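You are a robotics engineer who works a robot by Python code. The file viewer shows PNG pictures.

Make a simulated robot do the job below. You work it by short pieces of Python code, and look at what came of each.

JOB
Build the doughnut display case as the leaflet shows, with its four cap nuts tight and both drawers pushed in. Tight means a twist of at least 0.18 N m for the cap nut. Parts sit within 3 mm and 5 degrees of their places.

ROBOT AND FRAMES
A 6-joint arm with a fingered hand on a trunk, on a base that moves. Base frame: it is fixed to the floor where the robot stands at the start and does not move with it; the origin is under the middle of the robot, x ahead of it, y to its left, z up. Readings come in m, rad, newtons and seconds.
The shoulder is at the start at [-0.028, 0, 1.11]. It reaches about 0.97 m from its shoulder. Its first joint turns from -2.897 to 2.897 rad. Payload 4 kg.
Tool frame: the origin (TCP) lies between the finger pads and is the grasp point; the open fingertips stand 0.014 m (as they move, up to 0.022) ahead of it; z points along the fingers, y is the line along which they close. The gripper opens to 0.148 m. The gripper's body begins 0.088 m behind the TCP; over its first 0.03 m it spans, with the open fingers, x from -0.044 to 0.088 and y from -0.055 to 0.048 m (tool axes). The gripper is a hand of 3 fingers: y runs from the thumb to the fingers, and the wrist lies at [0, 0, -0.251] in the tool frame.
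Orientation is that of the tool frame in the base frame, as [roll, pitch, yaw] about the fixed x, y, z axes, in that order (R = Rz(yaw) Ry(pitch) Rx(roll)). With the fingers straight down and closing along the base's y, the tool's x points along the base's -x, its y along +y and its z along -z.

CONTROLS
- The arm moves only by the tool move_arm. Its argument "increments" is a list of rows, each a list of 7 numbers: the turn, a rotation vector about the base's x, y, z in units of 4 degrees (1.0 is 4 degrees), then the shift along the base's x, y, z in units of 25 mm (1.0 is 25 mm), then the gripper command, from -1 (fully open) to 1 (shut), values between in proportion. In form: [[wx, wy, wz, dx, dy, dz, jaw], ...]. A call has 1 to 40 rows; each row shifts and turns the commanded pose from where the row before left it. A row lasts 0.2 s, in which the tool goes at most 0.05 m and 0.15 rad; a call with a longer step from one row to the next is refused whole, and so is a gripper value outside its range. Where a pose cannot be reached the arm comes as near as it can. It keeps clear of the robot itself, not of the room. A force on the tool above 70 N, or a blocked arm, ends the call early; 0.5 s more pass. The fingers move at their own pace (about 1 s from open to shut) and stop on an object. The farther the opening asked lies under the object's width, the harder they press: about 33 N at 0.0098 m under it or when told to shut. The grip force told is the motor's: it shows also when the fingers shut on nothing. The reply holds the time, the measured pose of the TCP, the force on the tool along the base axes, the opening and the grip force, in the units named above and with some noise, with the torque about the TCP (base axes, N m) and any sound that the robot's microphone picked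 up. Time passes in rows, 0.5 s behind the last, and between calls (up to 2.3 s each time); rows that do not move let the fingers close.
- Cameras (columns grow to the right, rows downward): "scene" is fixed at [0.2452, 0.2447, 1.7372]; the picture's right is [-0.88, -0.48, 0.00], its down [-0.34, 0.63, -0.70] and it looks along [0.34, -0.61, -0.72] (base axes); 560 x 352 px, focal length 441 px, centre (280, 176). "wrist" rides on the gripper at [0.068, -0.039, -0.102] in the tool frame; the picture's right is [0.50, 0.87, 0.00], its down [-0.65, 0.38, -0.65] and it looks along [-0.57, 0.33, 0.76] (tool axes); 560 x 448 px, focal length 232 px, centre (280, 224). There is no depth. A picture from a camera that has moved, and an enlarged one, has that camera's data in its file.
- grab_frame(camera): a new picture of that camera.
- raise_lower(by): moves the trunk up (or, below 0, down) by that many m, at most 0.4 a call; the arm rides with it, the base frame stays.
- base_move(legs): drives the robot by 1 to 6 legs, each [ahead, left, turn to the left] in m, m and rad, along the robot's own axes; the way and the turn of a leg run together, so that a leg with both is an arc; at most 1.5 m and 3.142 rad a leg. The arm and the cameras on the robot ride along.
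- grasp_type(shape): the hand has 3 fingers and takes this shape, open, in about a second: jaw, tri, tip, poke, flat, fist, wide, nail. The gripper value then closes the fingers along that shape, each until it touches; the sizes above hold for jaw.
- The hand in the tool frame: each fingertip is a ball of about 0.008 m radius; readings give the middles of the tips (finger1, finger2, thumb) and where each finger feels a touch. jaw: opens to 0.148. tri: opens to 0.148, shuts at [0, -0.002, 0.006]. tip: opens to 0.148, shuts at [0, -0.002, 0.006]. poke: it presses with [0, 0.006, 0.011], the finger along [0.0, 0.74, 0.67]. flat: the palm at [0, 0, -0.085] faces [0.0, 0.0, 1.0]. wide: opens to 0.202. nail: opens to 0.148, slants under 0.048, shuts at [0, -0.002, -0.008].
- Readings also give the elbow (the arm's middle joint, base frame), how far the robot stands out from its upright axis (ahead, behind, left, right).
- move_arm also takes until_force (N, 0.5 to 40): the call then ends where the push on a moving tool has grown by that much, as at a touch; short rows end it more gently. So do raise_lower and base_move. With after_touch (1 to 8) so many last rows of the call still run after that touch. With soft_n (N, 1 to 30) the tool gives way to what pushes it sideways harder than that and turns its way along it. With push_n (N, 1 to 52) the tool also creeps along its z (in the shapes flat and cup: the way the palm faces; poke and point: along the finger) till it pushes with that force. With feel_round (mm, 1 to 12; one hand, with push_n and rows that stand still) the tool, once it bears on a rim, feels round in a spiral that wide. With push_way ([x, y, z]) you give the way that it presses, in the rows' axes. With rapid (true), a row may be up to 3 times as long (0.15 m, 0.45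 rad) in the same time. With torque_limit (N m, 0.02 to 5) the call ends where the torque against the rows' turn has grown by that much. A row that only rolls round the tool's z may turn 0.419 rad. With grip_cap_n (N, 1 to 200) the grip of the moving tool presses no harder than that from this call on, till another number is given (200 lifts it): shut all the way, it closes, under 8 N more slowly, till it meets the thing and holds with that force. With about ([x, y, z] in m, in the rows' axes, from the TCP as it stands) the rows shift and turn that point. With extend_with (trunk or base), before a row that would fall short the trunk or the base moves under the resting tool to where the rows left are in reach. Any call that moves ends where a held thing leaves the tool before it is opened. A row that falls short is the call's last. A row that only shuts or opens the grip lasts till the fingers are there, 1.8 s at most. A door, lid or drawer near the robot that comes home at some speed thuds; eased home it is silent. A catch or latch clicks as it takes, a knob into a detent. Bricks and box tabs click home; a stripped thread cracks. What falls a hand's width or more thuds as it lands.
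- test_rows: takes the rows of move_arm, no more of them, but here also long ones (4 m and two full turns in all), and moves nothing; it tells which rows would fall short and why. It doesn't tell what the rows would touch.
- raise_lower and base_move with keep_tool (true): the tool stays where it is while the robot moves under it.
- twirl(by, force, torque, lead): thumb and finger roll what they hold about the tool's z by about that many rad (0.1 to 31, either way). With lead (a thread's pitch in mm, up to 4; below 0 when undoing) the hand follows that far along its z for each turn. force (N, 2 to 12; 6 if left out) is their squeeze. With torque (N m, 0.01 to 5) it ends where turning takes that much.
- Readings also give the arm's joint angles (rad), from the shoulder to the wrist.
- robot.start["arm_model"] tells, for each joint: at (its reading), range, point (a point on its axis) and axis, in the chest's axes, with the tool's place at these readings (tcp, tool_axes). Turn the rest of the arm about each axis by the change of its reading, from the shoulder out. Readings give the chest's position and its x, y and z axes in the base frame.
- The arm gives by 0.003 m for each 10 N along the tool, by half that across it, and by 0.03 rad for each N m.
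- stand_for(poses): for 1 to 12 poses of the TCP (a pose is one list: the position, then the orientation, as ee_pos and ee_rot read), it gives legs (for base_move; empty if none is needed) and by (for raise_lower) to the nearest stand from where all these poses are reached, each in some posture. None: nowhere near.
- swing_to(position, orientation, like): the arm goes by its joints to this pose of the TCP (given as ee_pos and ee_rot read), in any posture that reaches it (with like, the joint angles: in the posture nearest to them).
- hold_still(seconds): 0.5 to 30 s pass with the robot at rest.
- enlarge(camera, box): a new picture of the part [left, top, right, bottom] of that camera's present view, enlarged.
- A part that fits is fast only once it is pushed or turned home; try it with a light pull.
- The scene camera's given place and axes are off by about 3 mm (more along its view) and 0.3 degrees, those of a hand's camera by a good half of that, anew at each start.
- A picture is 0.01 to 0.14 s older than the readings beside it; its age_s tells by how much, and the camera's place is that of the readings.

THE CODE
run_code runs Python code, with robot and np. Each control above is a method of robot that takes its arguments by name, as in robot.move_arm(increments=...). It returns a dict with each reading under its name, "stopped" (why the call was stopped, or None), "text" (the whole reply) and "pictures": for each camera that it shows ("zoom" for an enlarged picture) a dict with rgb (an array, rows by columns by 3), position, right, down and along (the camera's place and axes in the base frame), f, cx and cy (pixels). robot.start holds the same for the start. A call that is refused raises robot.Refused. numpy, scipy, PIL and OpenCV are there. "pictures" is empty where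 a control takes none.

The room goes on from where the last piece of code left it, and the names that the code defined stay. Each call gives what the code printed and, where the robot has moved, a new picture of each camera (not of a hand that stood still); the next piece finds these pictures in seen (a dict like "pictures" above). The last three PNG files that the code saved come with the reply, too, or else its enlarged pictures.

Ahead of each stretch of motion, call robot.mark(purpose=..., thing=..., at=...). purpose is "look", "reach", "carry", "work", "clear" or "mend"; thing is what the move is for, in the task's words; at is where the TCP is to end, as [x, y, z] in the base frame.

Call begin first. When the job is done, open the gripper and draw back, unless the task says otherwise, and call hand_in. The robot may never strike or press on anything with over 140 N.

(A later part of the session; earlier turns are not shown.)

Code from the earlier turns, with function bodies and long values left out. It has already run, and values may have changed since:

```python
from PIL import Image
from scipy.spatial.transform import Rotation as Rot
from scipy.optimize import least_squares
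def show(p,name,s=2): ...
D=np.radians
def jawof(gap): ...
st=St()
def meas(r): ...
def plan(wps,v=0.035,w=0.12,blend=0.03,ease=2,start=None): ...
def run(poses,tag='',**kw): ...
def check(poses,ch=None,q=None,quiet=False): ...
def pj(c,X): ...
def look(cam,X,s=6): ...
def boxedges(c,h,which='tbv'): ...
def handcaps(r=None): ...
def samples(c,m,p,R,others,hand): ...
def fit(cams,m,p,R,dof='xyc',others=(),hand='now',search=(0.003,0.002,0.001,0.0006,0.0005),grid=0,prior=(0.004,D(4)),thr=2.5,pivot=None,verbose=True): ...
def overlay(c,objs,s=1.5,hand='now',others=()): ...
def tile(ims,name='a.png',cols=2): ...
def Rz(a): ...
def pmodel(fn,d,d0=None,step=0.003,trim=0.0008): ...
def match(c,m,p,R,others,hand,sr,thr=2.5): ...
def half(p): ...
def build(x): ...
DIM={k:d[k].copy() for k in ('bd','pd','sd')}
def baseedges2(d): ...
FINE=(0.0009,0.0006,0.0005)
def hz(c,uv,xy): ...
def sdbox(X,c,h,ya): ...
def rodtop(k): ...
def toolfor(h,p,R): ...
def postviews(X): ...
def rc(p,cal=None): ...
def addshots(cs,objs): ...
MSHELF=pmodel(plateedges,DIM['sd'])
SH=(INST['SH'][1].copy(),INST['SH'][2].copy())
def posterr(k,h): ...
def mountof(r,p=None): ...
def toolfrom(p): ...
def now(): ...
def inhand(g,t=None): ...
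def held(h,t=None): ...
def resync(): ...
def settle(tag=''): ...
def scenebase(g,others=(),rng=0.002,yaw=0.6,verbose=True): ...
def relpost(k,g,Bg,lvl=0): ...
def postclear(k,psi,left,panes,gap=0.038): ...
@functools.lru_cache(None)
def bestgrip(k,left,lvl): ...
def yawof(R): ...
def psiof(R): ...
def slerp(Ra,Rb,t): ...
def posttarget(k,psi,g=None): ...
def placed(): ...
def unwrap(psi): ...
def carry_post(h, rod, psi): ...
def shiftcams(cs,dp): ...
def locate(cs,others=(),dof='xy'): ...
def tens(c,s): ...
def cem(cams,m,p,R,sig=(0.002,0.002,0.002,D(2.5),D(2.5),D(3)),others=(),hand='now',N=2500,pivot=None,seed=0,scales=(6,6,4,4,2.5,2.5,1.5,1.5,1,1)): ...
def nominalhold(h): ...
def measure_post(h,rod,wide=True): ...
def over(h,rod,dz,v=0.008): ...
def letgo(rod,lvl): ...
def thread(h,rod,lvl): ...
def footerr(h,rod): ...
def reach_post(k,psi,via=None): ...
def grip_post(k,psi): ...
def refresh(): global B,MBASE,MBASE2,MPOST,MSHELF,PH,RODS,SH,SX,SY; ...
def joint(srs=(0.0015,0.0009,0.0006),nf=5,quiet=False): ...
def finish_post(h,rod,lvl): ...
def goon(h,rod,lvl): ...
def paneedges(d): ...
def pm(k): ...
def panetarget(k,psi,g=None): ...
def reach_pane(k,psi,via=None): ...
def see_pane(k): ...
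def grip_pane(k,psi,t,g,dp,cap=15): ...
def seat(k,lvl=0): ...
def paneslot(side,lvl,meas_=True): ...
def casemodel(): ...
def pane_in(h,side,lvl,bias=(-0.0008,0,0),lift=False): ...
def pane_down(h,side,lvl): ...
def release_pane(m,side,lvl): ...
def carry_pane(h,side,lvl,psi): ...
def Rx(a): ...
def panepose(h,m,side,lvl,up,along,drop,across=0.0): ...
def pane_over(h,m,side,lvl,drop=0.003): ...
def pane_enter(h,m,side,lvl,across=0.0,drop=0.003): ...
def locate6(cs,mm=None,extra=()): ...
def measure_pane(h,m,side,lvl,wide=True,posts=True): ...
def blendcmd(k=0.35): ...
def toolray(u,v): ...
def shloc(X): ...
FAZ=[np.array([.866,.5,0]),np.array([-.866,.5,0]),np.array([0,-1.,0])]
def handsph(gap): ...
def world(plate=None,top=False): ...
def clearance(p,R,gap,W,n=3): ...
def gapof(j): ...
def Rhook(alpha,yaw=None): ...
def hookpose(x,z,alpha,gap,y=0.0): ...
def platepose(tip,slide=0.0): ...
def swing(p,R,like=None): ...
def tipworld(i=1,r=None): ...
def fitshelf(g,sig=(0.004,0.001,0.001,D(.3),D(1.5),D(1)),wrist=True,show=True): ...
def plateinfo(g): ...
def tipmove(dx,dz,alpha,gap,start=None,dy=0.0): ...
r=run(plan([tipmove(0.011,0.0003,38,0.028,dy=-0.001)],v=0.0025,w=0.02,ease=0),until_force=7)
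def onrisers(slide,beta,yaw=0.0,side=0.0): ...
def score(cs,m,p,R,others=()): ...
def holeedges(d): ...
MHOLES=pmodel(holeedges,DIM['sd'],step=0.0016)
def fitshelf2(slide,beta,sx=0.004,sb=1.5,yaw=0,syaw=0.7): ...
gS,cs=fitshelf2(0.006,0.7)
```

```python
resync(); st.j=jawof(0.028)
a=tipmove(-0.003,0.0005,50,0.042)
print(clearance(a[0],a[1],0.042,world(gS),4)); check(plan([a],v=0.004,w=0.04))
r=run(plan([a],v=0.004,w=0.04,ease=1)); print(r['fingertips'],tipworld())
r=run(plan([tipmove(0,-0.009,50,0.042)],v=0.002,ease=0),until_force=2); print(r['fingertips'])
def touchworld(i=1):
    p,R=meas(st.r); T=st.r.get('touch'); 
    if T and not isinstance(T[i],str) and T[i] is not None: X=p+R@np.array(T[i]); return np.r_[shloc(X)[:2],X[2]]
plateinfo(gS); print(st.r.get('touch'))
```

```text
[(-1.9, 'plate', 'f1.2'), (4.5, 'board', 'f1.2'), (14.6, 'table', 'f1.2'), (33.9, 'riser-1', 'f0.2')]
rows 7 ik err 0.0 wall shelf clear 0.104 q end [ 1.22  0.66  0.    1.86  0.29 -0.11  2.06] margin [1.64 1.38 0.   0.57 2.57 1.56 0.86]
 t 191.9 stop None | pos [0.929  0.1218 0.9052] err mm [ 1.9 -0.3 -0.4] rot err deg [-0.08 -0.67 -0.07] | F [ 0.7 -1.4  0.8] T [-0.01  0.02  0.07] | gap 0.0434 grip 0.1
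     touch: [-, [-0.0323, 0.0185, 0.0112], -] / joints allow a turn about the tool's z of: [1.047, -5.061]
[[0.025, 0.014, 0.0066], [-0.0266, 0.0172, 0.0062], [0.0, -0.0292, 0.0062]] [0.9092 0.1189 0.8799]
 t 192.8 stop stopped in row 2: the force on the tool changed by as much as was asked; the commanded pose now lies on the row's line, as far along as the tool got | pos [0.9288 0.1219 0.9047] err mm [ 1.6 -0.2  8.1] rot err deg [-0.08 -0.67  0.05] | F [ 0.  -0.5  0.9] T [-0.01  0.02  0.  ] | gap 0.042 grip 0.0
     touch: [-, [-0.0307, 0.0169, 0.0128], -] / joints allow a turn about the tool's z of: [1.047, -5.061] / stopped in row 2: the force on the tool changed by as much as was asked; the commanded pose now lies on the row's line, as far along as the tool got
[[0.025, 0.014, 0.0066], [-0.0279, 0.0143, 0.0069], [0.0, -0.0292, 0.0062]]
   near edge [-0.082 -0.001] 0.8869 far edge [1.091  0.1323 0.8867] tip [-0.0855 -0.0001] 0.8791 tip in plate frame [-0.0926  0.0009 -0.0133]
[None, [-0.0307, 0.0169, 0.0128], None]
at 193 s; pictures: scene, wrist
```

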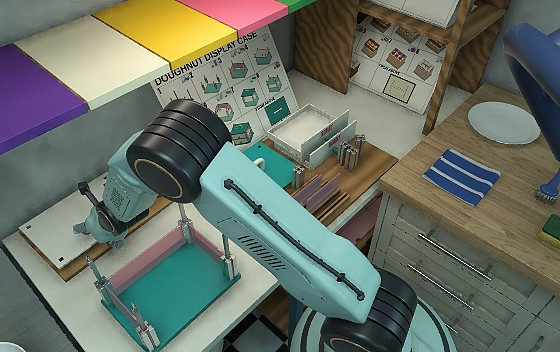

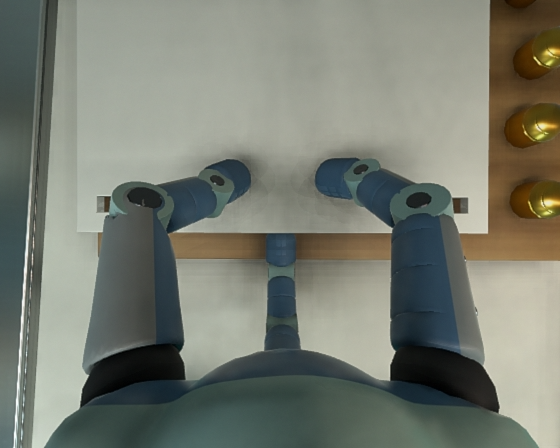

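```python
resync(); st.j=jawof(0.042)
r=run(plan([tipmove(0.014,0.0,48,0.042)],v=0.0025,w=0.02,ease=0),until_force=7); print(r['fingertips'])
gS,cs=fitshelf2(0.010,0.3,sx=0.005); plateinfo(gS)
tile([overlay(cs[0],[(MSHELF,*gS)],1.0),overlay(look('wrist',tipworld(),3),[(MSHELF,*gS)],1.0)],cols=3)
```

```text
t 194.6 stop None | pos [0.943  0.1229 0.9061] err mm [ 1.2 -0.6  2.1] rot err deg [-0.07  0.19  0.11] | F [-0.3 -0.9 -1.1] T [ 0.   -0.05 -0.01] | gap 0.0421 grip 0.0
     touch: [-, [-0.0244, 0.0141, -0.0005], -] / joints allow a turn about the tool's z of: [0.873, -5.061]
[[0.025, 0.014, 0.0066], [-0.0265, 0.0154, 0.0057], [0.0, -0.0292, 0.0062]]
   score 1.99 plate [1.0072 0.1265 0.8924] [0.02 0.22 0.29]
   near edge [-0.0768 -0.0025] 0.8873 far edge [1.0962 0.1327 0.8866] tip [-0.071  -0.0017] 0.8814 tip in plate frame [-0.0833  0.0008 -0.0113]
at 195 s; pictures: scene, wrist, a.png
```

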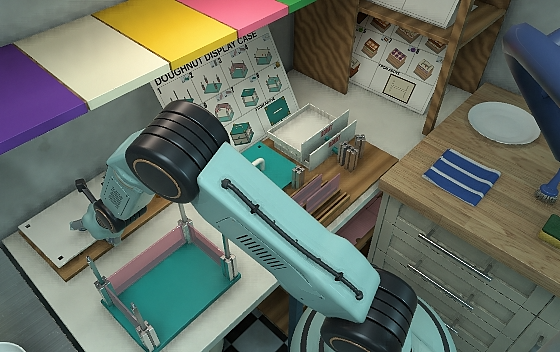

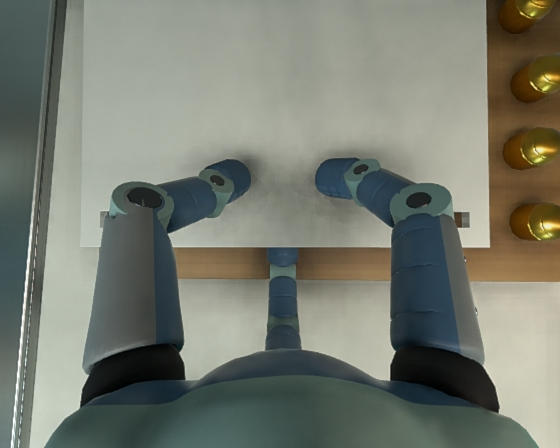

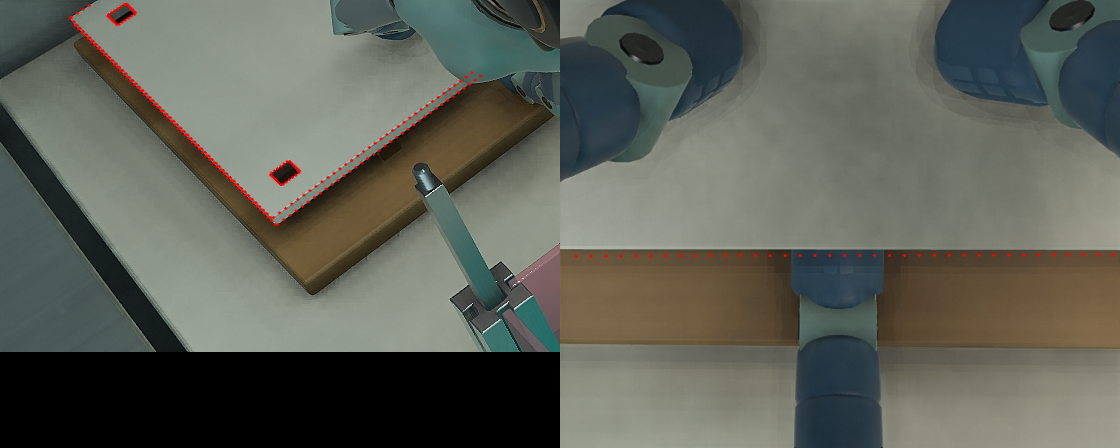

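```python
import inspect
a=robot.grab_frame(camera='scene')['pictures']['scene']; b=robot.grab_frame(camera='wrist')['pictures']['wrist']
show(a,'a.png',2); show(b,'b.png',2)
c=look('scene',gS[0],3); Image.fromarray(c['rgb']).resize((1120,704)).save('c.png')
print(st.r['text'])
```

```text
clock: 194.6
ee_pos: [0.9427, -0.1254, 0.9061]
ee_rot: [-2.722, -0.616, -0.854]
ft_force: [-0.5, -0.8, -1.1]
ft_torque: [-0.01, -0.05, -0.01]
finger_gap: 0.0421
gripper_force: 0.0
shape: jaw
fingertips: [[0.025, 0.014, 0.0066], [-0.0265, 0.0154, 0.0057], [0.0, -0.0292, 0.0062]]
touch: [-, [-0.0244, 0.0141, -0.0005], -]
joint angles: [1.225, 0.688, 0.0, 1.831, 0.269, -0.141, 2.079]
elbow: [0.5567, -0.0602, 1.3617]
joints allow a turn about the tool's z of: [0.873, -5.061]
trunk travel left (down, up): [-0.261, 0.056]
robot x, y, heading: [0.2885, -0.0714, 1.244]
stands out: [0.26, 0.287, 0.364, 0.667]
chest position: [0.2691, -0.1272, 1.1137]
chest axes: [[0.3216, 0.9356, -0.1457], [-0.9457, 0.3251, 0.0], [0.0474, 0.1378, 0.9893]]
at 195 s; pictures: a.png, b.png, c.png
```

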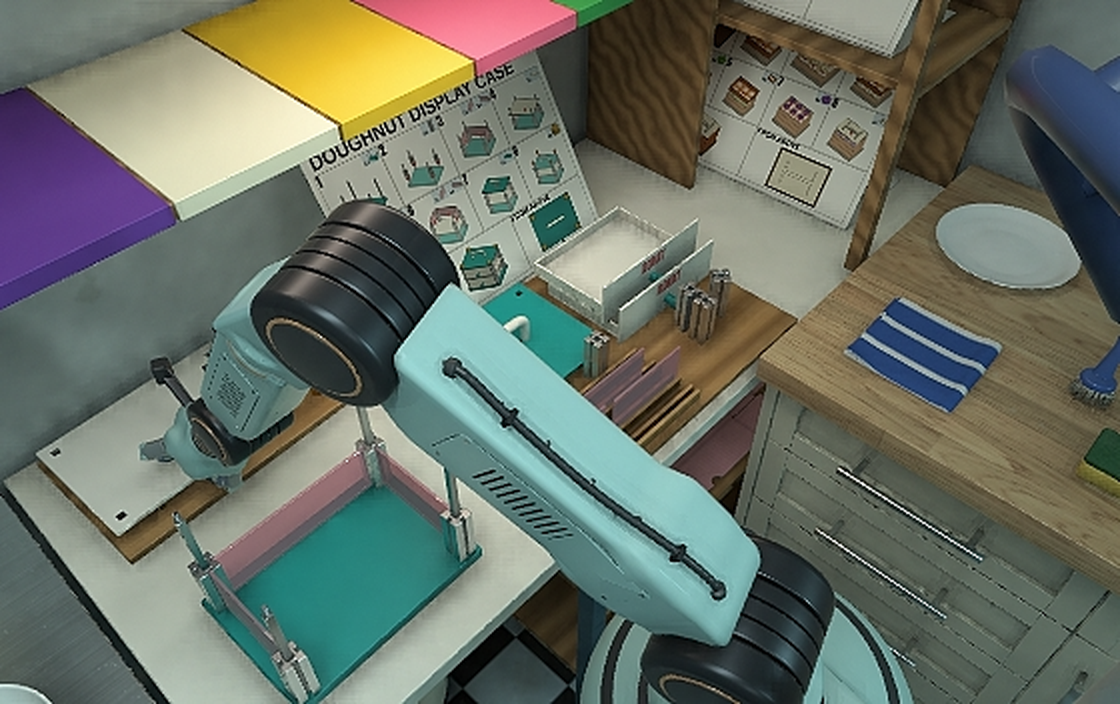

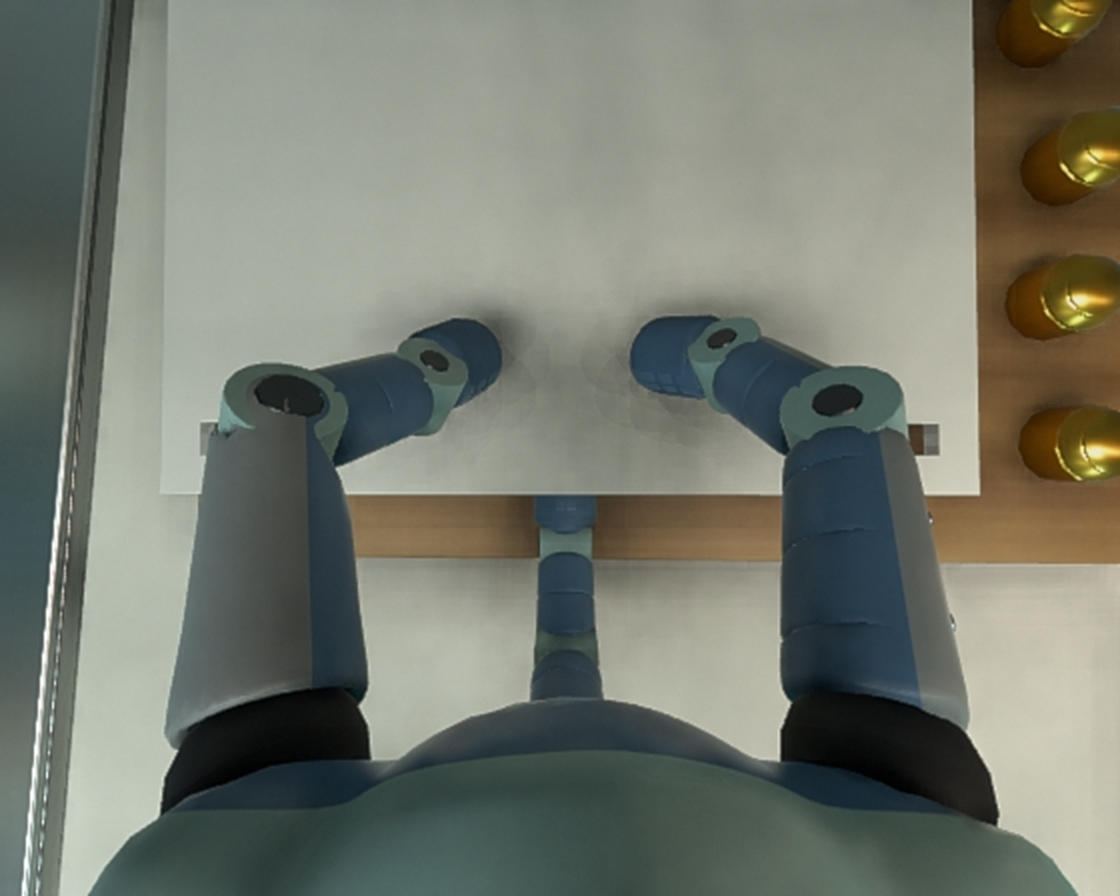

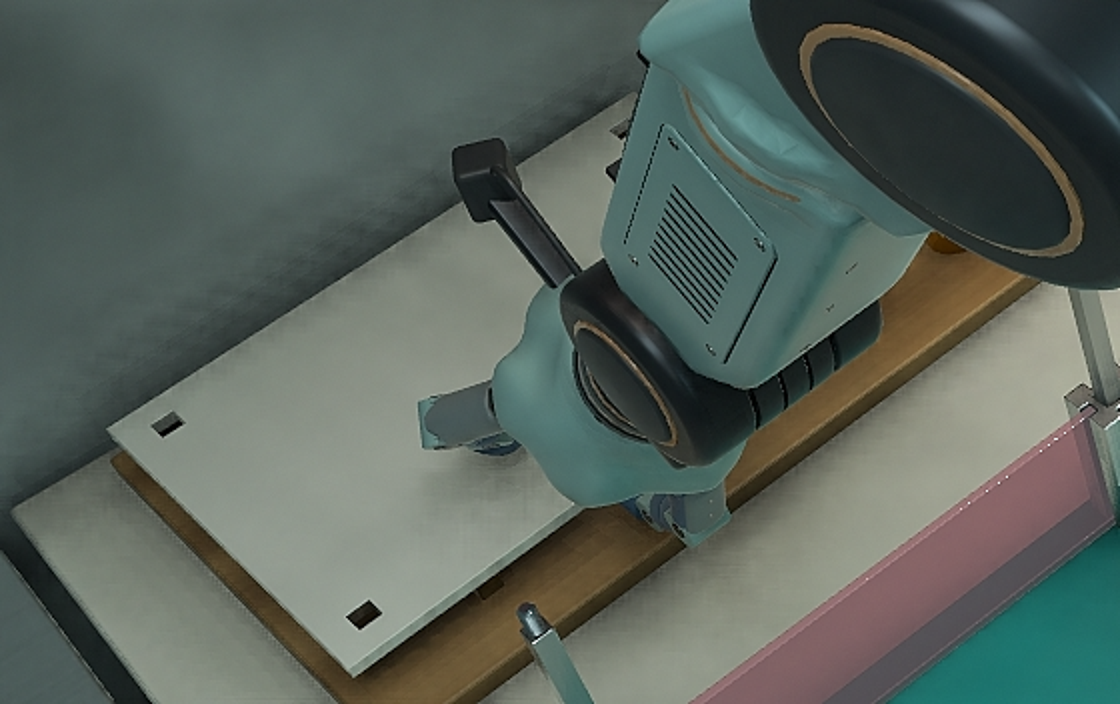

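```python
def betafor(x,z,r=0.007):
    dx=0.072-x; dz=z-0.8866; L=np.hypot(dx,dz); return max(0,np.degrees(np.arctan2(dz,dx)+np.arcsin(r/L)))
WP=[(-0.071,0.881,48,0.042),(-0.060,0.889,44,0.042),(-0.048,0.896,38,0.038),(-0.032,0.901,31,0.032),(-0.012,0.903,25,0.026),(0.012,0.902,22,0.022)]
for x,z,a,g in WP:
    p,R,j=hookpose(x,z,a,g); b=betafor(x,z)
    for sl in (min(0.0124+x+0.071,0.02),min(0.0124+x+0.071,0.034)):
        gp=onrisers(sl,b); W=world(gp)
        S,N=handsph(g); X=S[:,:3]@R.T+p; c,Rb,h_=W['plate']; Y=np.abs((X-c)@Rb)-np.array(h_); dd=np.linalg.norm(np.maximum(Y,0),axis=1)+np.minimum(Y.max(1),0)-S[:,3]
        print((x,z,a,g),'sl',round(sl,3),'beta',round(b,1),'depth',round(-(gp[1].T@(gp[0]-(SH[0]+SH[1]@[x,0,z-SH[0][2]])))[0]+0.0892,3),{n:round(float(dd[N==n].min())*1000,1) for n in ('f0.2','f2.2','f1.2','f1.1','f1.0','palm')},clearance(p,R,g,world()))
path=plan([hookpose(*w) for w in WP[1:]],v=0.005,w=0.03,blend=0.01); check(path)
print(st.p,hookpose(*WP[0])[0],shloc(tipworld()),tipworld())
```

```text
(-0.071, 0.881, 48, 0.042) sl 0.012 beta 0.6 depth 0.006 {'f0.2': 8.8, 'f2.2': 8.8, 'f1.2': -3.9, 'f1.1': 6.9, 'f1.0': 38.1, 'palm': 80.8} [(3.1, 'board', 'f1.2'), (13.2, 'table', 'f1.2'), (34.8, 'riser-1', 'f0.2')]
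(-0.071, 0.881, 48, 0.042) sl 0.012 beta 0.6 depth 0.006 {'f0.2': 8.8, 'f2.2': 8.8, 'f1.2': -3.9, 'f1.1': 6.9, 'f1.0': 38.1, 'palm': 80.8} [(3.1, 'board', 'f1.2'), (13.2, 'table', 'f1.2'), (34.8, 'riser-1', 'f0.2')]
(-0.06, 0.889, 44, 0.042) sl 0.02 beta 4.1 depth 0.009 {'f0.2': 12.8, 'f2.2': 12.8, 'f1.2': -3.7, 'f1.1': 4.5, 'f1.0': 36.2, 'palm': 78.7} [(11.1, 'board', 'f1.2'), (21.2, 'table', 'f1.2'), (41.1, 'riser1', 'f2.2')]
(-0.06, 0.889, 44, 0.042) sl 0.023 beta 4.1 depth 0.006 {'f0.2': 12.8, 'f2.2': 12.8, 'f1.2': -2.9, 'f1.1': 7.9, 'f1.0': 39.6, 'palm': 81.3} [(11.1, 'board', 'f1.2'), (21.2, 'table', 'f1.2'), (41.1, 'riser1', 'f2.2')]
(-0.048, 0.896, 38, 0.038) sl 0.02 beta 7.8 depth 0.021 {'f0.2': 14.4, 'f2.2': 14.4, 'f1.2': -2.9, 'f1.1': -3.8, 'f1.0': 26.5, 'palm': 69.5} [(18.1, 'board', 'f1.2'), (28.2, 'table', 'f1.2'), (43.1, 'rodFL', 'wrist')]
(-0.048, 0.896, 38, 0.038) sl 0.034 beta 7.8 depth 0.007 {'f0.2': 14.4, 'f2.2': 14.4, 'f1.2': -1.7, 'f1.1': 8.3, 'f1.0': 40.3, 'palm': 81.6} [(18.1, 'board', 'f1.2'), (28.2, 'table', 'f1.2'), (43.1, 'rodFL', 'wrist')]
(-0.032, 0.901, 31, 0.032) sl 0.02 beta 11.7 depth 0.036 {'f0.2': 13.4, 'f2.2': 13.4, 'f1.2': -1.0, 'f1.1': 0.7, 'f1.0': 17.7, 'palm': 55.4} [(20.6, 'board', 'f1.0'), (30.7, 'table', 'f1.0'), (37.5, 'rodFL', 'wrist')]
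(-0.032, 0.901, 31, 0.032) sl 0.034 beta 11.7 depth 0.022 {'f0.2': 13.4, 'f2.2': 13.4, 'f1.2': -1.0, 'f1.1': 0.8, 'f1.0': 28.8, 'palm': 68.7} [(20.6, 'board', 'f1.0'), (30.7, 'table', 'f1.0'), (37.5, 'rodFL', 'wrist')]
(-0.012, 0.903, 25, 0.026) sl 0.02 beta 15.7 depth 0.056 {'f0.2': 10.5, 'f2.2': 10.5, 'f1.2': -1.0, 'f1.1': 5.5, 'f1.0': 15.8, 'palm': 36.9} [(15.2, 'board', 'f1.0'), (25.3, 'table', 'f1.0'), (32.6, 'x2', 'block')]
(-0.012, 0.903, 25, 0.026) sl 0.034 beta 15.7 depth 0.042 {'f0.2': 10.5, 'f2.2': 10.5, 'f1.2': -1.0, 'f1.1': 5.5, 'f1.0': 22.6, 'palm': 50.6} [(15.2, 'board', 'f1.0'), (25.3, 'table', 'f1.0'), (32.6, 'x2', 'block')]
(0.012, 0.902, 22, 0.022) sl 0.02 beta 20.9 depth 0.08 {'f0.2': 7.9, 'f2.2': 7.9, 'f1.2': -1.0, 'f1.1': 9.1, 'f1.0': 17.4, 'palm': 14.1} [(10.2, 'board', 'f1.0'), (19.9, 'x2', 'wrist'), (20.3, 'table', 'f1.0')]
(0.012, 0.902, 22, 0.022) sl 0.034 beta 20.9 depth 0.066 {'f0.2': 7.9, 'f2.2': 7.9, 'f1.2': -1.0, 'f1.1': 9.1, 'f1.0': 21.8, 'palm': 28.1} [(10.2, 'board', 'f1.0'), (19.9, 'x2', 'wrist'), (20.3, 'table', 'f1.0')]
rows 21 ik err 0.0 wall shelf clear 0.102 q end [ 1.2   0.85  0.    1.79  0.25 -0.72  2.12] margin [1.64 1.21 0.   0.68 2.58 1.28 0.88]
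[0.9418 0.1235 0.904 ] [0.9414 0.1243 0.9049] [-0.071  -0.0017 -0.0108] [0.924  0.1215 0.8814]
at 195 s; pictures: none, as the robot has not moved
```

```python
path=plan([hookpose(-0.060,0.889,44,0.042),hookpose(-0.046,0.896,38,0.042),hookpose(-0.032,0.901,33,0.042)],v=0.005,w=0.03,blend=0.008,ease=1)
for p,R,j in path[::3]+path[-1:]: print(clearance(p,R,0.042,world()))
r=run(path,until_force=7)
print(r['fingertips'],tipworld(),shloc(tipworld()))
b=betafor(shloc(tipworld())[0],tipworld()[2]); print(b)
gS,cs=fitshelf2(0.026,b,sx=0.008,sb=2,yaw=-1.5,syaw=2); plateinfo(gS)
cw=rc(robot.grab_frame(camera='wrist')['pictures']['wrist']); c3=look('scene',gS[0],3)
tile([overlay(c3,[(MSHELF,*gS)],1.6),overlay(cw,[(MSHELF,*gS)],1.6)],cols=2)
```

```text
[(3.8, 'board', 'f1.2'), (13.9, 'table', 'f1.2'), (34.8, 'riser-1', 'f0.2')]
[(11.9, 'board', 'f1.2'), (22.0, 'table', 'f1.2'), (42.0, 'riser-1', 'f0.2')]
[(17.5, 'board', 'f1.2'), (27.6, 'table', 'f1.2'), (43.9, 'rodFL', 'wrist')]
[(22.3, 'board', 'f1.2'), (32.4, 'table', 'f1.2'), (40.1, 'rodFL', 'wrist')]
[(23.1, 'board', 'f1.2'), (33.2, 'table', 'f1.2'), (39.6, 'rodFL', 'wrist')]
 t 197.2 stop None | pos [0.9729 0.1271 0.9307] err mm [-0.6  0.7  2.1] rot err deg [0.06 0.33 0.27] | F [-0.9 -0.5 -1.3] T [-0.03  0.02 -0.02] | gap 0.0415 grip 0.0
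     touch: [-, [-0.0191, 0.0116, 0.0025], -] / joints allow a turn about the tool's z of: [0.873, -5.061]
[[0.025, 0.014, 0.0066], [-0.0252, 0.0147, 0.0063], [0.0, -0.0292, 0.0062]] [0.9622 0.1263 0.9029] [-0.0326  0.0006  0.0107]
12.631180239722099
   score 1.05 plate [1.0239 0.1264 0.9033] [ 0.48 14.15 -3.18]
   near edge [-0.0588  0.0016] 0.9198 far edge [1.109  0.1271 0.8762] tip [-0.0326  0.0006] 0.9029 tip in plate frame [-0.0597  0.0005 -0.0155]
at 197 s; pictures: scene, wrist, a.png
```

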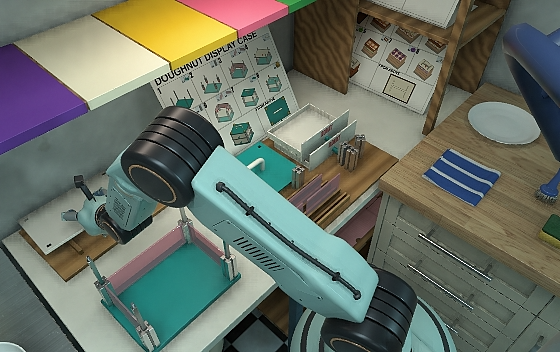

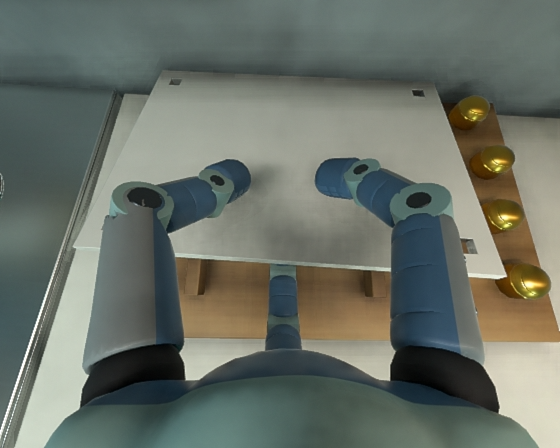

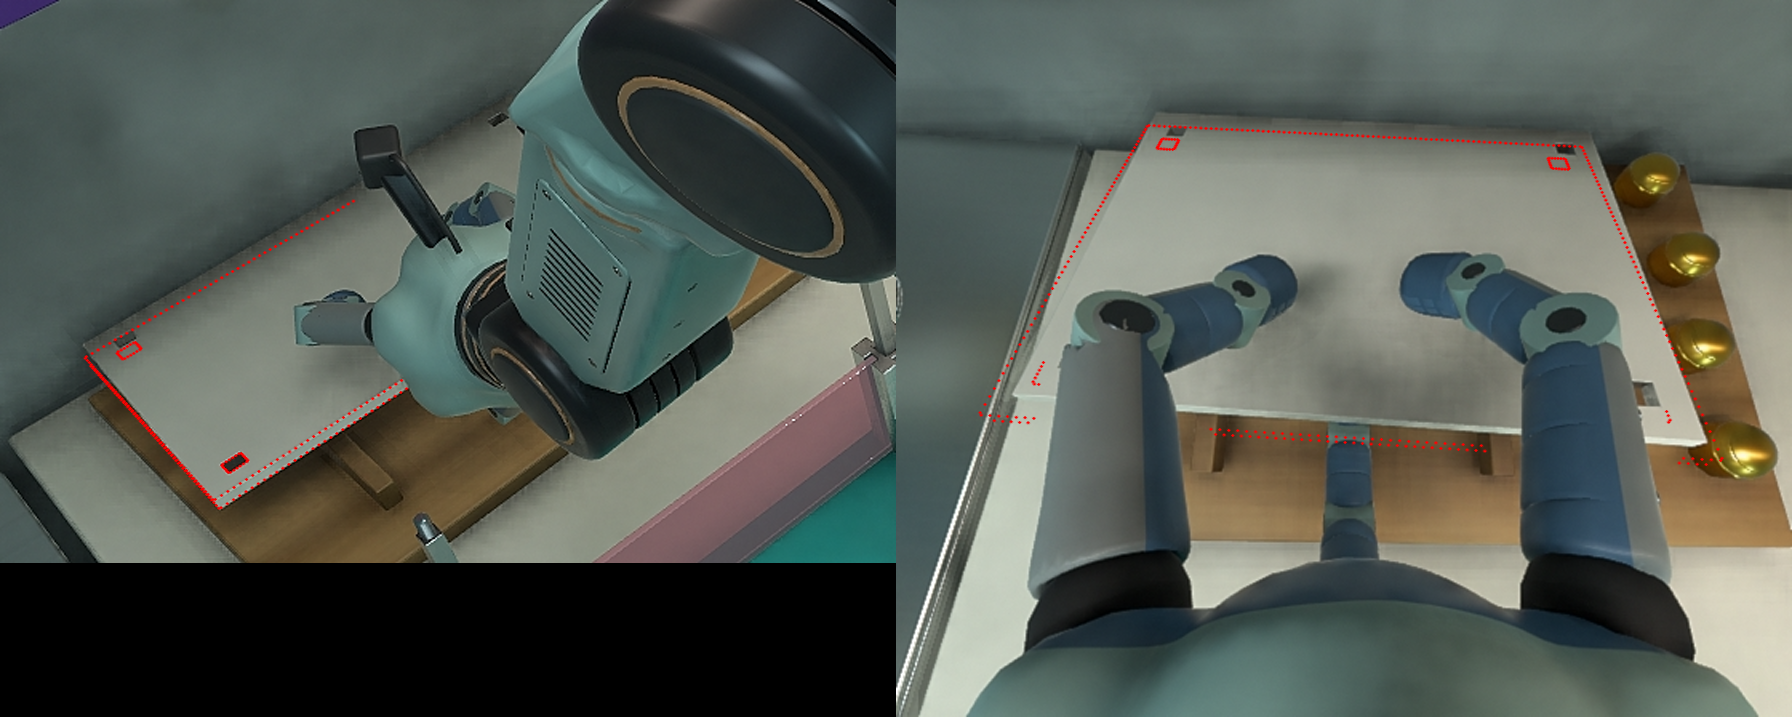

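```python
HOL=np.array([[0.0719,0.1079,0],[0.0719,-0.1079,0],[-0.0719,0.1079,0],[-0.0719,-0.1079,0]])
def ptsfit(obs,g0,w=None):
    def pose(x): return g0[0]+x[:3],Rot.from_rotvec(x[3:]).as_matrix()@g0[1]
    def f_(x):
        p,R=pose(x); return np.concatenate([(pj(c,p+R@np.array(X))-np.array(uv))*np.linalg.norm(p+R@np.array(X)-c['o'])/c['f']*1000 for c,X,uv in obs])
    s=least_squares(f_,np.zeros(6),x_scale=[0.001]*3+[0.01]*3); print('   res mm',np.round(s.fun,1)); return pose(s.x)
obs=[(cw,HOL[0],(175.5,82)),(cw,HOL[1],(419,93)),(cw,(-0.0892,0.125,0),(74,246.5)),(cw,(-0.0892,-0.125,0),(506,277)),(c3,HOL[0],(125/1.6,341/1.6)),(c3,HOL[1],(497/1.6,119/1.6)),(c3,HOL[2],(234/1.6,463/1.6))]
g=ptsfit(obs,gS); print(g[0],np.degrees(Rot.from_matrix(SH[1].T@g[1]).as_rotvec()))
cs=[look('scene',g[0]+g[1]@H_,5) for H_ in HOL[:3]]
g2=fit(cs+[cw],MSHELF,*g,dof='xyzabc',search=(0.001,0.0006,0.0005)); gS=g2; plateinfo(gS); print(np.degrees(Rot.from_matrix(SH[1].T@gS[1]).as_rotvec()))
tile([overlay(c3,[(MSHELF,*gS)],1.6),overlay(cw,[(MSHELF,*gS)],1.6)],cols=2)
```

```text
res mm [ 0.4  0.6 -1.1 -0.7 -0.6  0.3 -0.2  0.   0.6 -1.1  0.5 -0.4 -0.   0.3]
[1.0322 0.125  0.9002] [-0.7473 11.1143 -3.9549]
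fit p [1.0319 0.125  0.9006] rot [-1.09 11.28 -0.07] moved [-0.3  0.1  0.4] | n [(273, 275), (20, 22), (243, 244), (290, 319)] med mm 0.194 inl 0.69
   near edge [-0.0515  0.0007] 0.9127 far edge [1.1183 0.1247 0.8778] tip [-0.0326  0.0006] 0.9029 tip in plate frame [-0.0688  0.0013 -0.0114]
[-0.7229 11.3109 -3.7443]
at 197 s; pictures: a.png
```

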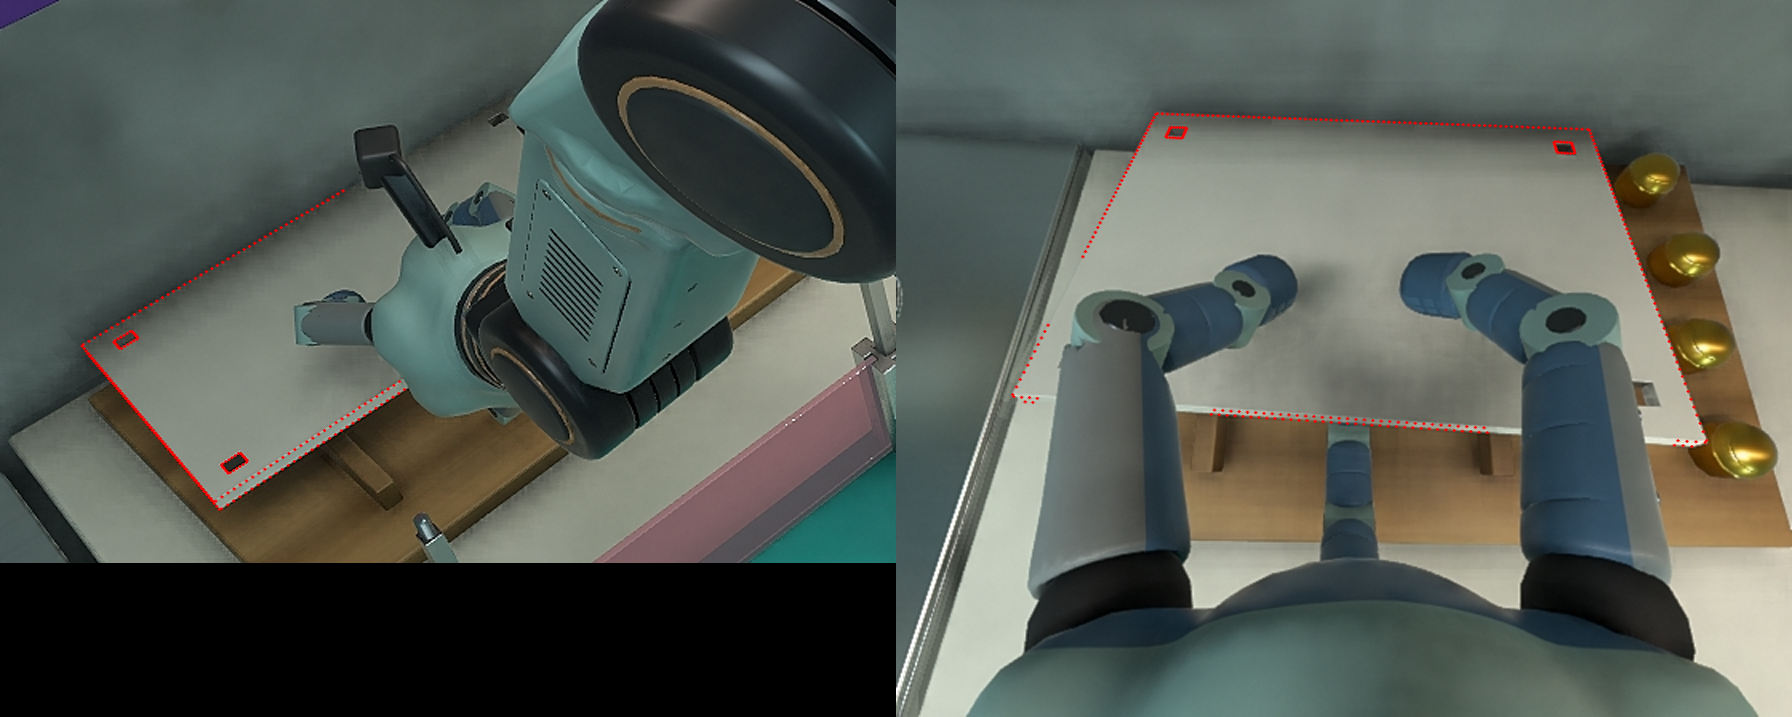

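```python
def hookpose2(x,z,alpha,gap,v=0.1255,yaw=0.0):
    R=Rhook(alpha,D(yaw)); tip=np.array([SH[0][0]+x,v,z])
    return tip-R@(FAZ[1]*(gap/2+0.008)+[0,0,0.006]),R,jawof(gap)
def qjaw(path,j0,step=0.0045):
    out=[];g=gapof(j0); gend=gapof(path[-1][2])
    for p,R,j in path:
        gg=gapof(j)
        if abs(gg-g)>=step*0.8:
            g=gg if abs(gg-gend)>=step*0.8 else gend
        out.append((p,R,jawof(g)))
    out[-1]=path[-1]; return out
path=qjaw(plan([hookpose2(-0.016,0.902,27,0.033,yaw=2),hookpose2(0.004,0.901,24,0.025,yaw=0.7),hookpose2(0.023,0.899,22.5,0.020)],v=0.005,w=0.03,blend=0.008,ease=1),st.j)
print([round(gapof(j),4) for p,R,j in path])
for p,R,j in path[::3]+path[-1:]: print(clearance(p,R,gapof(j),world()))
w,cl,q=check(path); assert w<0.001
r=run(path,until_force=8)
print(r['fingertips'],tipworld(),shloc(tipworld()))
b=betafor(shloc(tipworld())[0],tipworld()[2],0.006); print(b)
g=onrisers(0.038,b,-3.7); g=(np.array([g[0][0],0.125,g[0][2]]),Rot.from_euler('y',D(b)).as_matrix())
cw=rc(robot.grab_frame(camera='wrist')['pictures']['wrist']); c3=look('scene',g[0],3)
tile([overlay(c3,[(MSHELF,*g)],1.6),overlay(cw,[(MSHELF,*g)],1.6)],cols=2)
```

```text
[0.042, 0.0384, 0.0384, 0.0336, 0.0336, 0.029, 0.029, 0.025, 0.025, 0.025, 0.02, np.float64(0.02)]
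[(22.7, 'board', 'f1.2'), (32.8, 'table', 'f1.2'), (38.0, 'rodFL', 'wrist')]
[(18.3, 'board', 'f1.0'), (28.4, 'table', 'f1.0'), (30.9, 'rodFL', 'wrist')]
[(12.9, 'board', 'f1.0'), (23.0, 'table', 'f1.0'), (26.9, 'rodFL', 'wrist')]
[(8.5, 'board', 'f1.0'), (18.6, 'table', 'f1.0'), (22.9, 'x2', 'wrist')]
[(7.5, 'board', 'f1.0'), (17.6, 'table', 'f1.0'), (20.2, 'x2', 'wrist')]
rows 12 ik err 0.0 wall shelf clear 0.113 q end [ 1.19  0.87  0.    1.74  0.38 -0.69  2.05] margin [1.66 1.19 0.   0.7  2.48 1.32 0.9 ]
 t 200.1 stop None | pos [1.021  0.125  0.9205] err mm [ 1.9 -0.5  2.6] rot err deg [-0.    0.05  0.35] | F [-1.   0.2 -0.7] T [-0.    0.04 -0.04] | gap 0.0207 grip 0.1
     touch: [-, [-0.0115, 0.0057, 0.0061], -] / joints allow a turn about the tool's z of: [0.873, -5.061]
[[0.016, 0.0091, 0.0064], [-0.0169, 0.01, 0.0059], [-0.0001, -0.0162, 0.0048]] [1.019  0.1248 0.9001] [ 0.0239 -0.0045  0.0079]
22.599296446940425
at 200 s; pictures: scene, wrist, a.png
```

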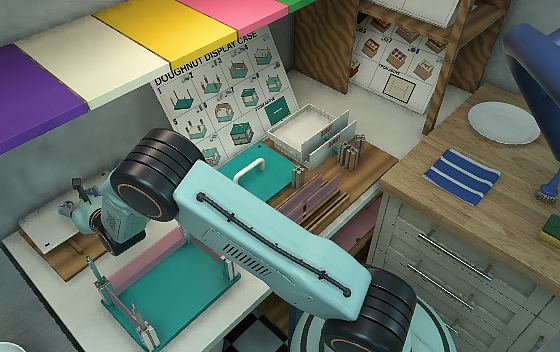

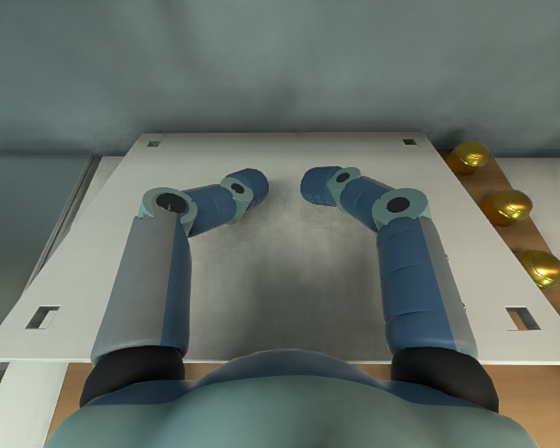

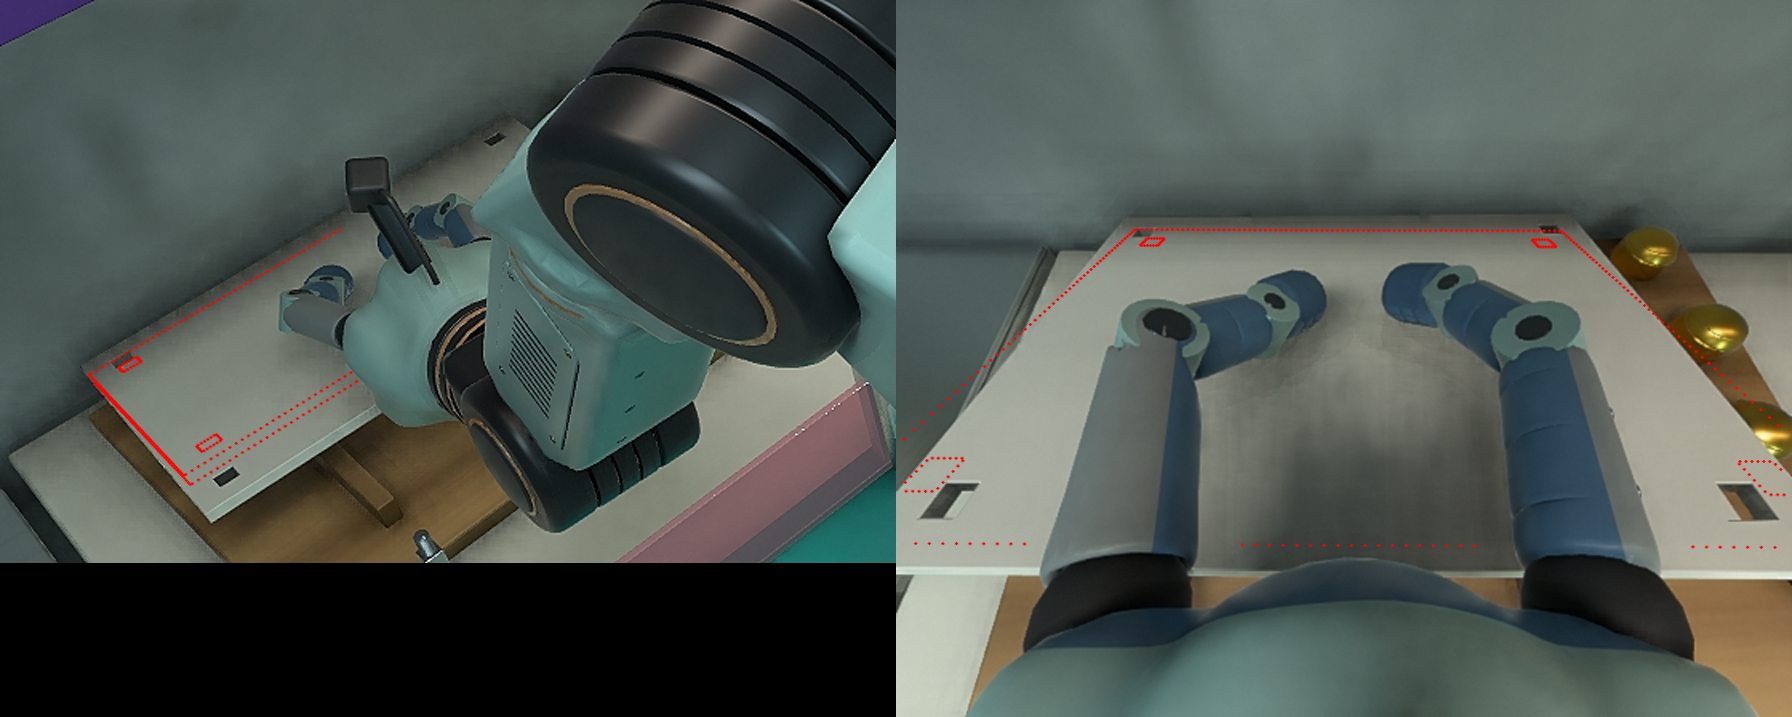

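```python
obs=[(cw,HOL[0],(153,144)),(cw,HOL[1],(409,142)),(cw,HOL[2],(43,317)),(cw,HOL[3],(521,318)),(c3,HOL[0],(121/1.6,358/1.6)),(c3,HOL[1],(494/1.6,138/1.6)),(c3,HOL[2],(226/1.6,476/1.6))]
g=ptsfit(obs,gS); print(g[0],np.degrees(Rot.from_matrix(g[1]).as_rotvec()))
cs=[look('scene',g[0]+g[1]@H_,5) for H_ in HOL[:3]]
gS=fit(cs+[cw],MSHELF,*g,dof='xyzabc',search=(0.001,0.0006,0.0005)); plateinfo(gS)
h=inhand(gS); print(h[0],np.degrees(Rot.from_matrix(h[1]@Rhook(0,0)).as_rotvec()))
for i in range(3): print(gS[1].T@(tipworld(i)-gS[0]))
tile([overlay(c3,[(MSHELF,*gS)],1.6),overlay(cw,[(MSHELF,*gS)],1.6)],cols=2)
```

```text
res mm [ 0.9  0.6 -0.4  0.4  0.4  0.9 -0.1  0.6 -0.6 -0.5 -1.  -0.8 -0.8 -1.1]
[1.034  0.127  0.9024] [-0.7961 12.937   0.0226]
fit p [1.034  0.127  0.9019] rot [-1.47 12.69  0.01] moved [ 0.   0.  -0.5] | n [(225, 271), (1, 20), (220, 242), (137, 285)] med mm 0.205 inl 0.65
   near edge [-0.049   0.0025] 0.9162 far edge [1.1198 0.1267 0.877 ] tip [ 0.0239 -0.0045] 0.9001 tip in plate frame [-0.0142 -0.0022 -0.0051]
[-0.0102  0.0038  0.02  ] [ 4.4692  8.7728 -1.3948]
[-0.0086 -0.0185  0.0229]
[-0.0142 -0.0022 -0.0051]
[-0.0107  0.0115  0.0226]
at 200 s; pictures: a.png
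```

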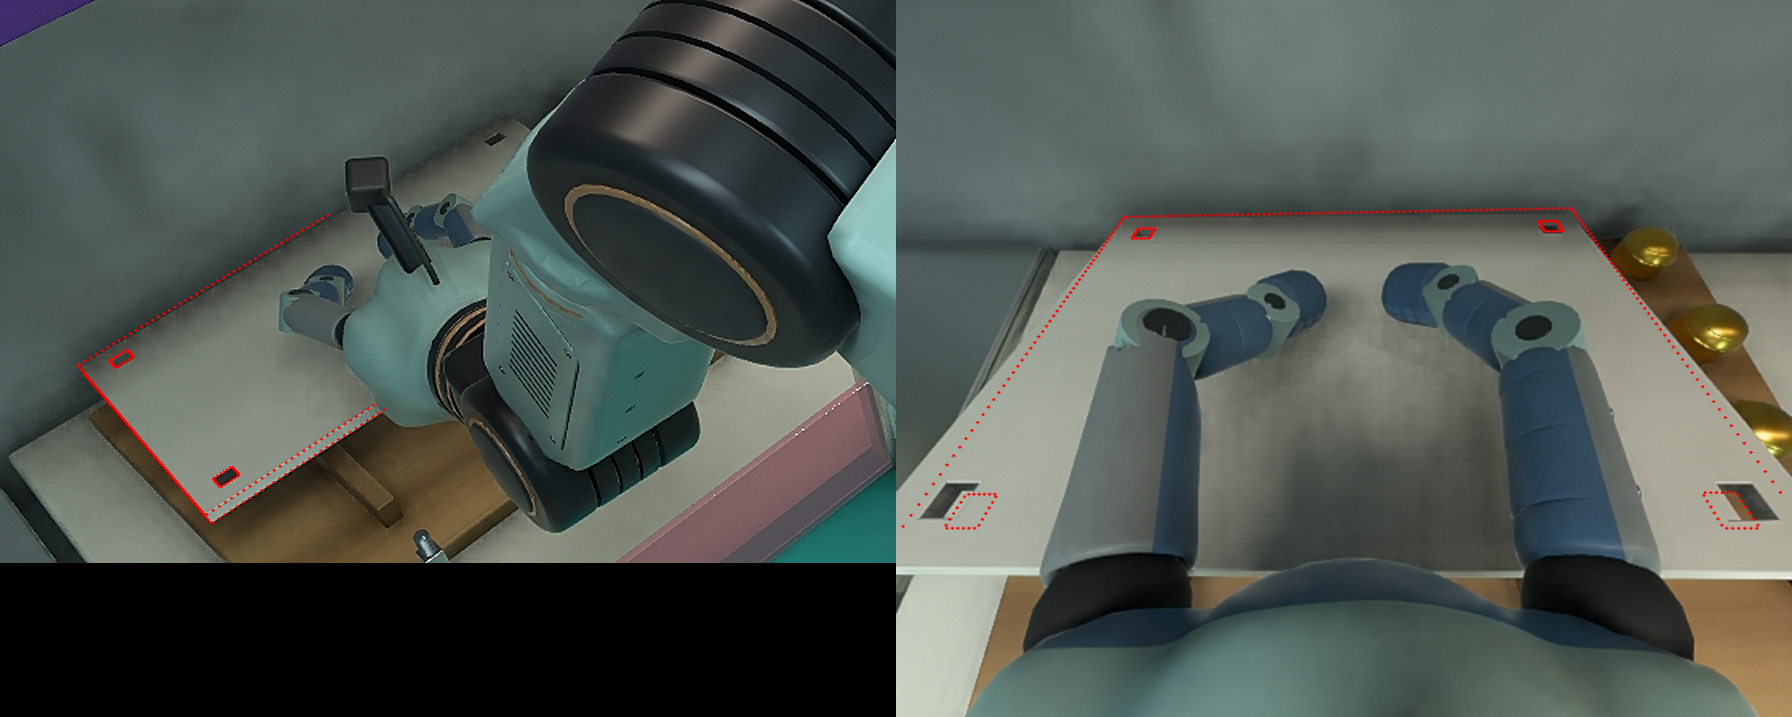

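```python
obs=[(cw,HOL[0],(153.7,145)),(cw,HOL[1],(408,143)),(cw,HOL[2],(33.8,313.8)),(cw,HOL[3],(532.5,314.4)),(c3,HOL[0],(121/1.6,358/1.6)),(c3,HOL[1],(494/1.6,138/1.6)),(c3,HOL[2],(226/1.6,476/1.6))]
g=ptsfit(obs,gS); print(g[0],np.degrees(Rot.from_matrix(g[1]).as_rotvec()))
gS=fit(cs+[cw],MSHELF,*g,dof='xyzabc',search=(0.001,0.0006,0.0005)); plateinfo(gS)
h=inhand(gS); print(h[0],np.degrees(Rot.from_matrix(h[1]@Rhook(0,0)).as_rotvec()))
for i in range(3): print(gS[1].T@(tipworld(i)-gS[0]))
tile([overlay(c3,[(MSHELF,*gS)],1.6),overlay(cw,[(MSHELF,*gS)],1.6)],cols=2)
```

```text
res mm [ 0.2  1.1  0.7 -0.5  1.2  2.2 -1.1  1.1  0.1  0.7 -1.  -0.7 -2.7 -3.8]
[1.0339 0.1271 0.9046] [-1.1042 14.8565  0.0982]
fit p [1.0321 0.1273 0.9056] rot [-1.09 15.27 -0.3 ] moved [-1.7  0.2  1. ] | n [(222, 271), (18, 20), (196, 242), (229, 279)] med mm 0.164 inl 0.78
   near edge [-0.05    0.0034] 0.9238 far edge [1.1167 0.1266 0.8768] tip [ 0.0239 -0.0045] 0.9001 tip in plate frame [-0.0113 -0.0025 -0.0088]
[-0.008   0.0022  0.017 ] [ 2.9762  6.6493 -0.9621]
[-0.0069 -0.0186  0.0196]
[-0.0113 -0.0025 -0.0088]
[-0.009   0.0114  0.019 ]
at 200 s; pictures: a.png
```

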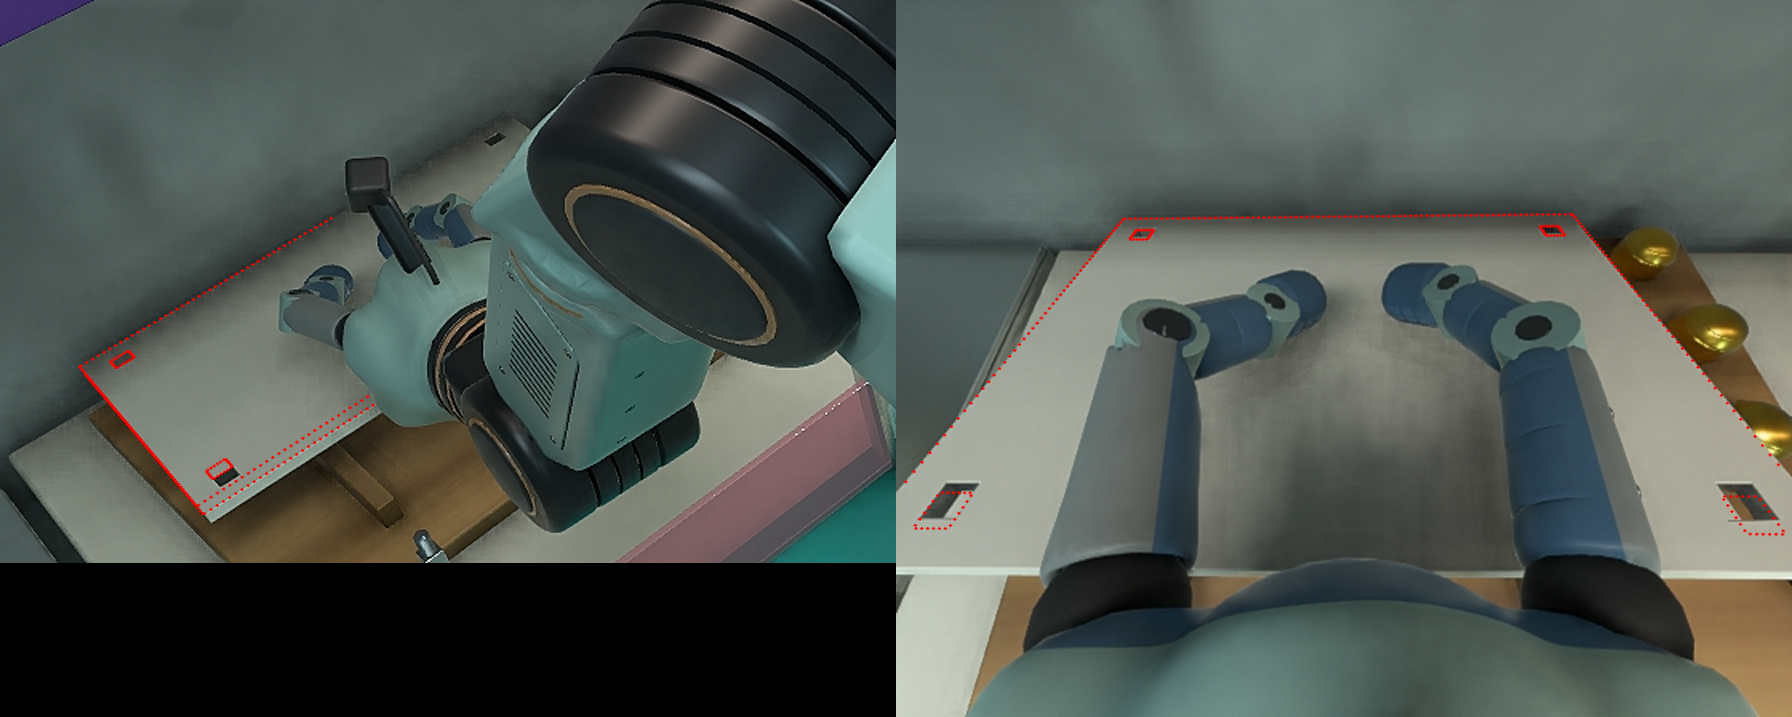

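```python
cw=rc(robot.grab_frame(camera='wrist')['pictures']['wrist']); c3=look('scene',g[0],3)
obs=[(cw,HOL[0],(153,144)),(cw,HOL[1],(409,142)),(cw,HOL[2],(43,317)),(cw,HOL[3],(521,318))]
g=ptsfit(obs,gS); print(g[0],np.degrees(Rot.from_matrix(g[1]).as_rotvec()))
cs=[look('scene',g[0]+g[1]@H_,5) for H_ in HOL[:3]]
gS=fit([cw],MSHELF,*g,dof='xyzabc',search=(0.001,0.0006,0.0005))
t=now(); print(t[0],(t[0]-st.p)*1000)
h=inhand(gS); print(h[0],np.degrees(Rot.from_matrix(h[1]@Rhook(0,0)).as_rotvec()))
for i in range(3): print(gS[1].T@(t[0]+t[1]@st.r['fingertips'][i]-gS[0]))
tile([overlay(c3,[(MSHELF,*gS)],1.6),overlay(cw,[(MSHELF,*gS)],1.6)],cols=2)
```

```text
res mm [ 0.6 -0.2 -0.4 -0.2 -0.2  0.3 -0.   0.1]
[1.0341 0.1271 0.9028] [-0.7598 12.9006 -0.0003]
fit p [1.0333 0.1265 0.9032] rot [-0.74 13.01 -0.16] moved [-0.8 -0.6  0.4] | n [(261, 284)] med mm 0.146 inl 0.73
[1.0196 0.1252 0.9195] [ 0.4746 -0.3085  1.5916]
[-0.0091  0.0039  0.0189] [ 4.2893  8.5039 -0.645 ]
[-0.009  -0.0174  0.0207]
[-0.0144 -0.0015 -0.0076]
[-0.0111  0.0125  0.0201]
at 200 s; pictures: a.png
```

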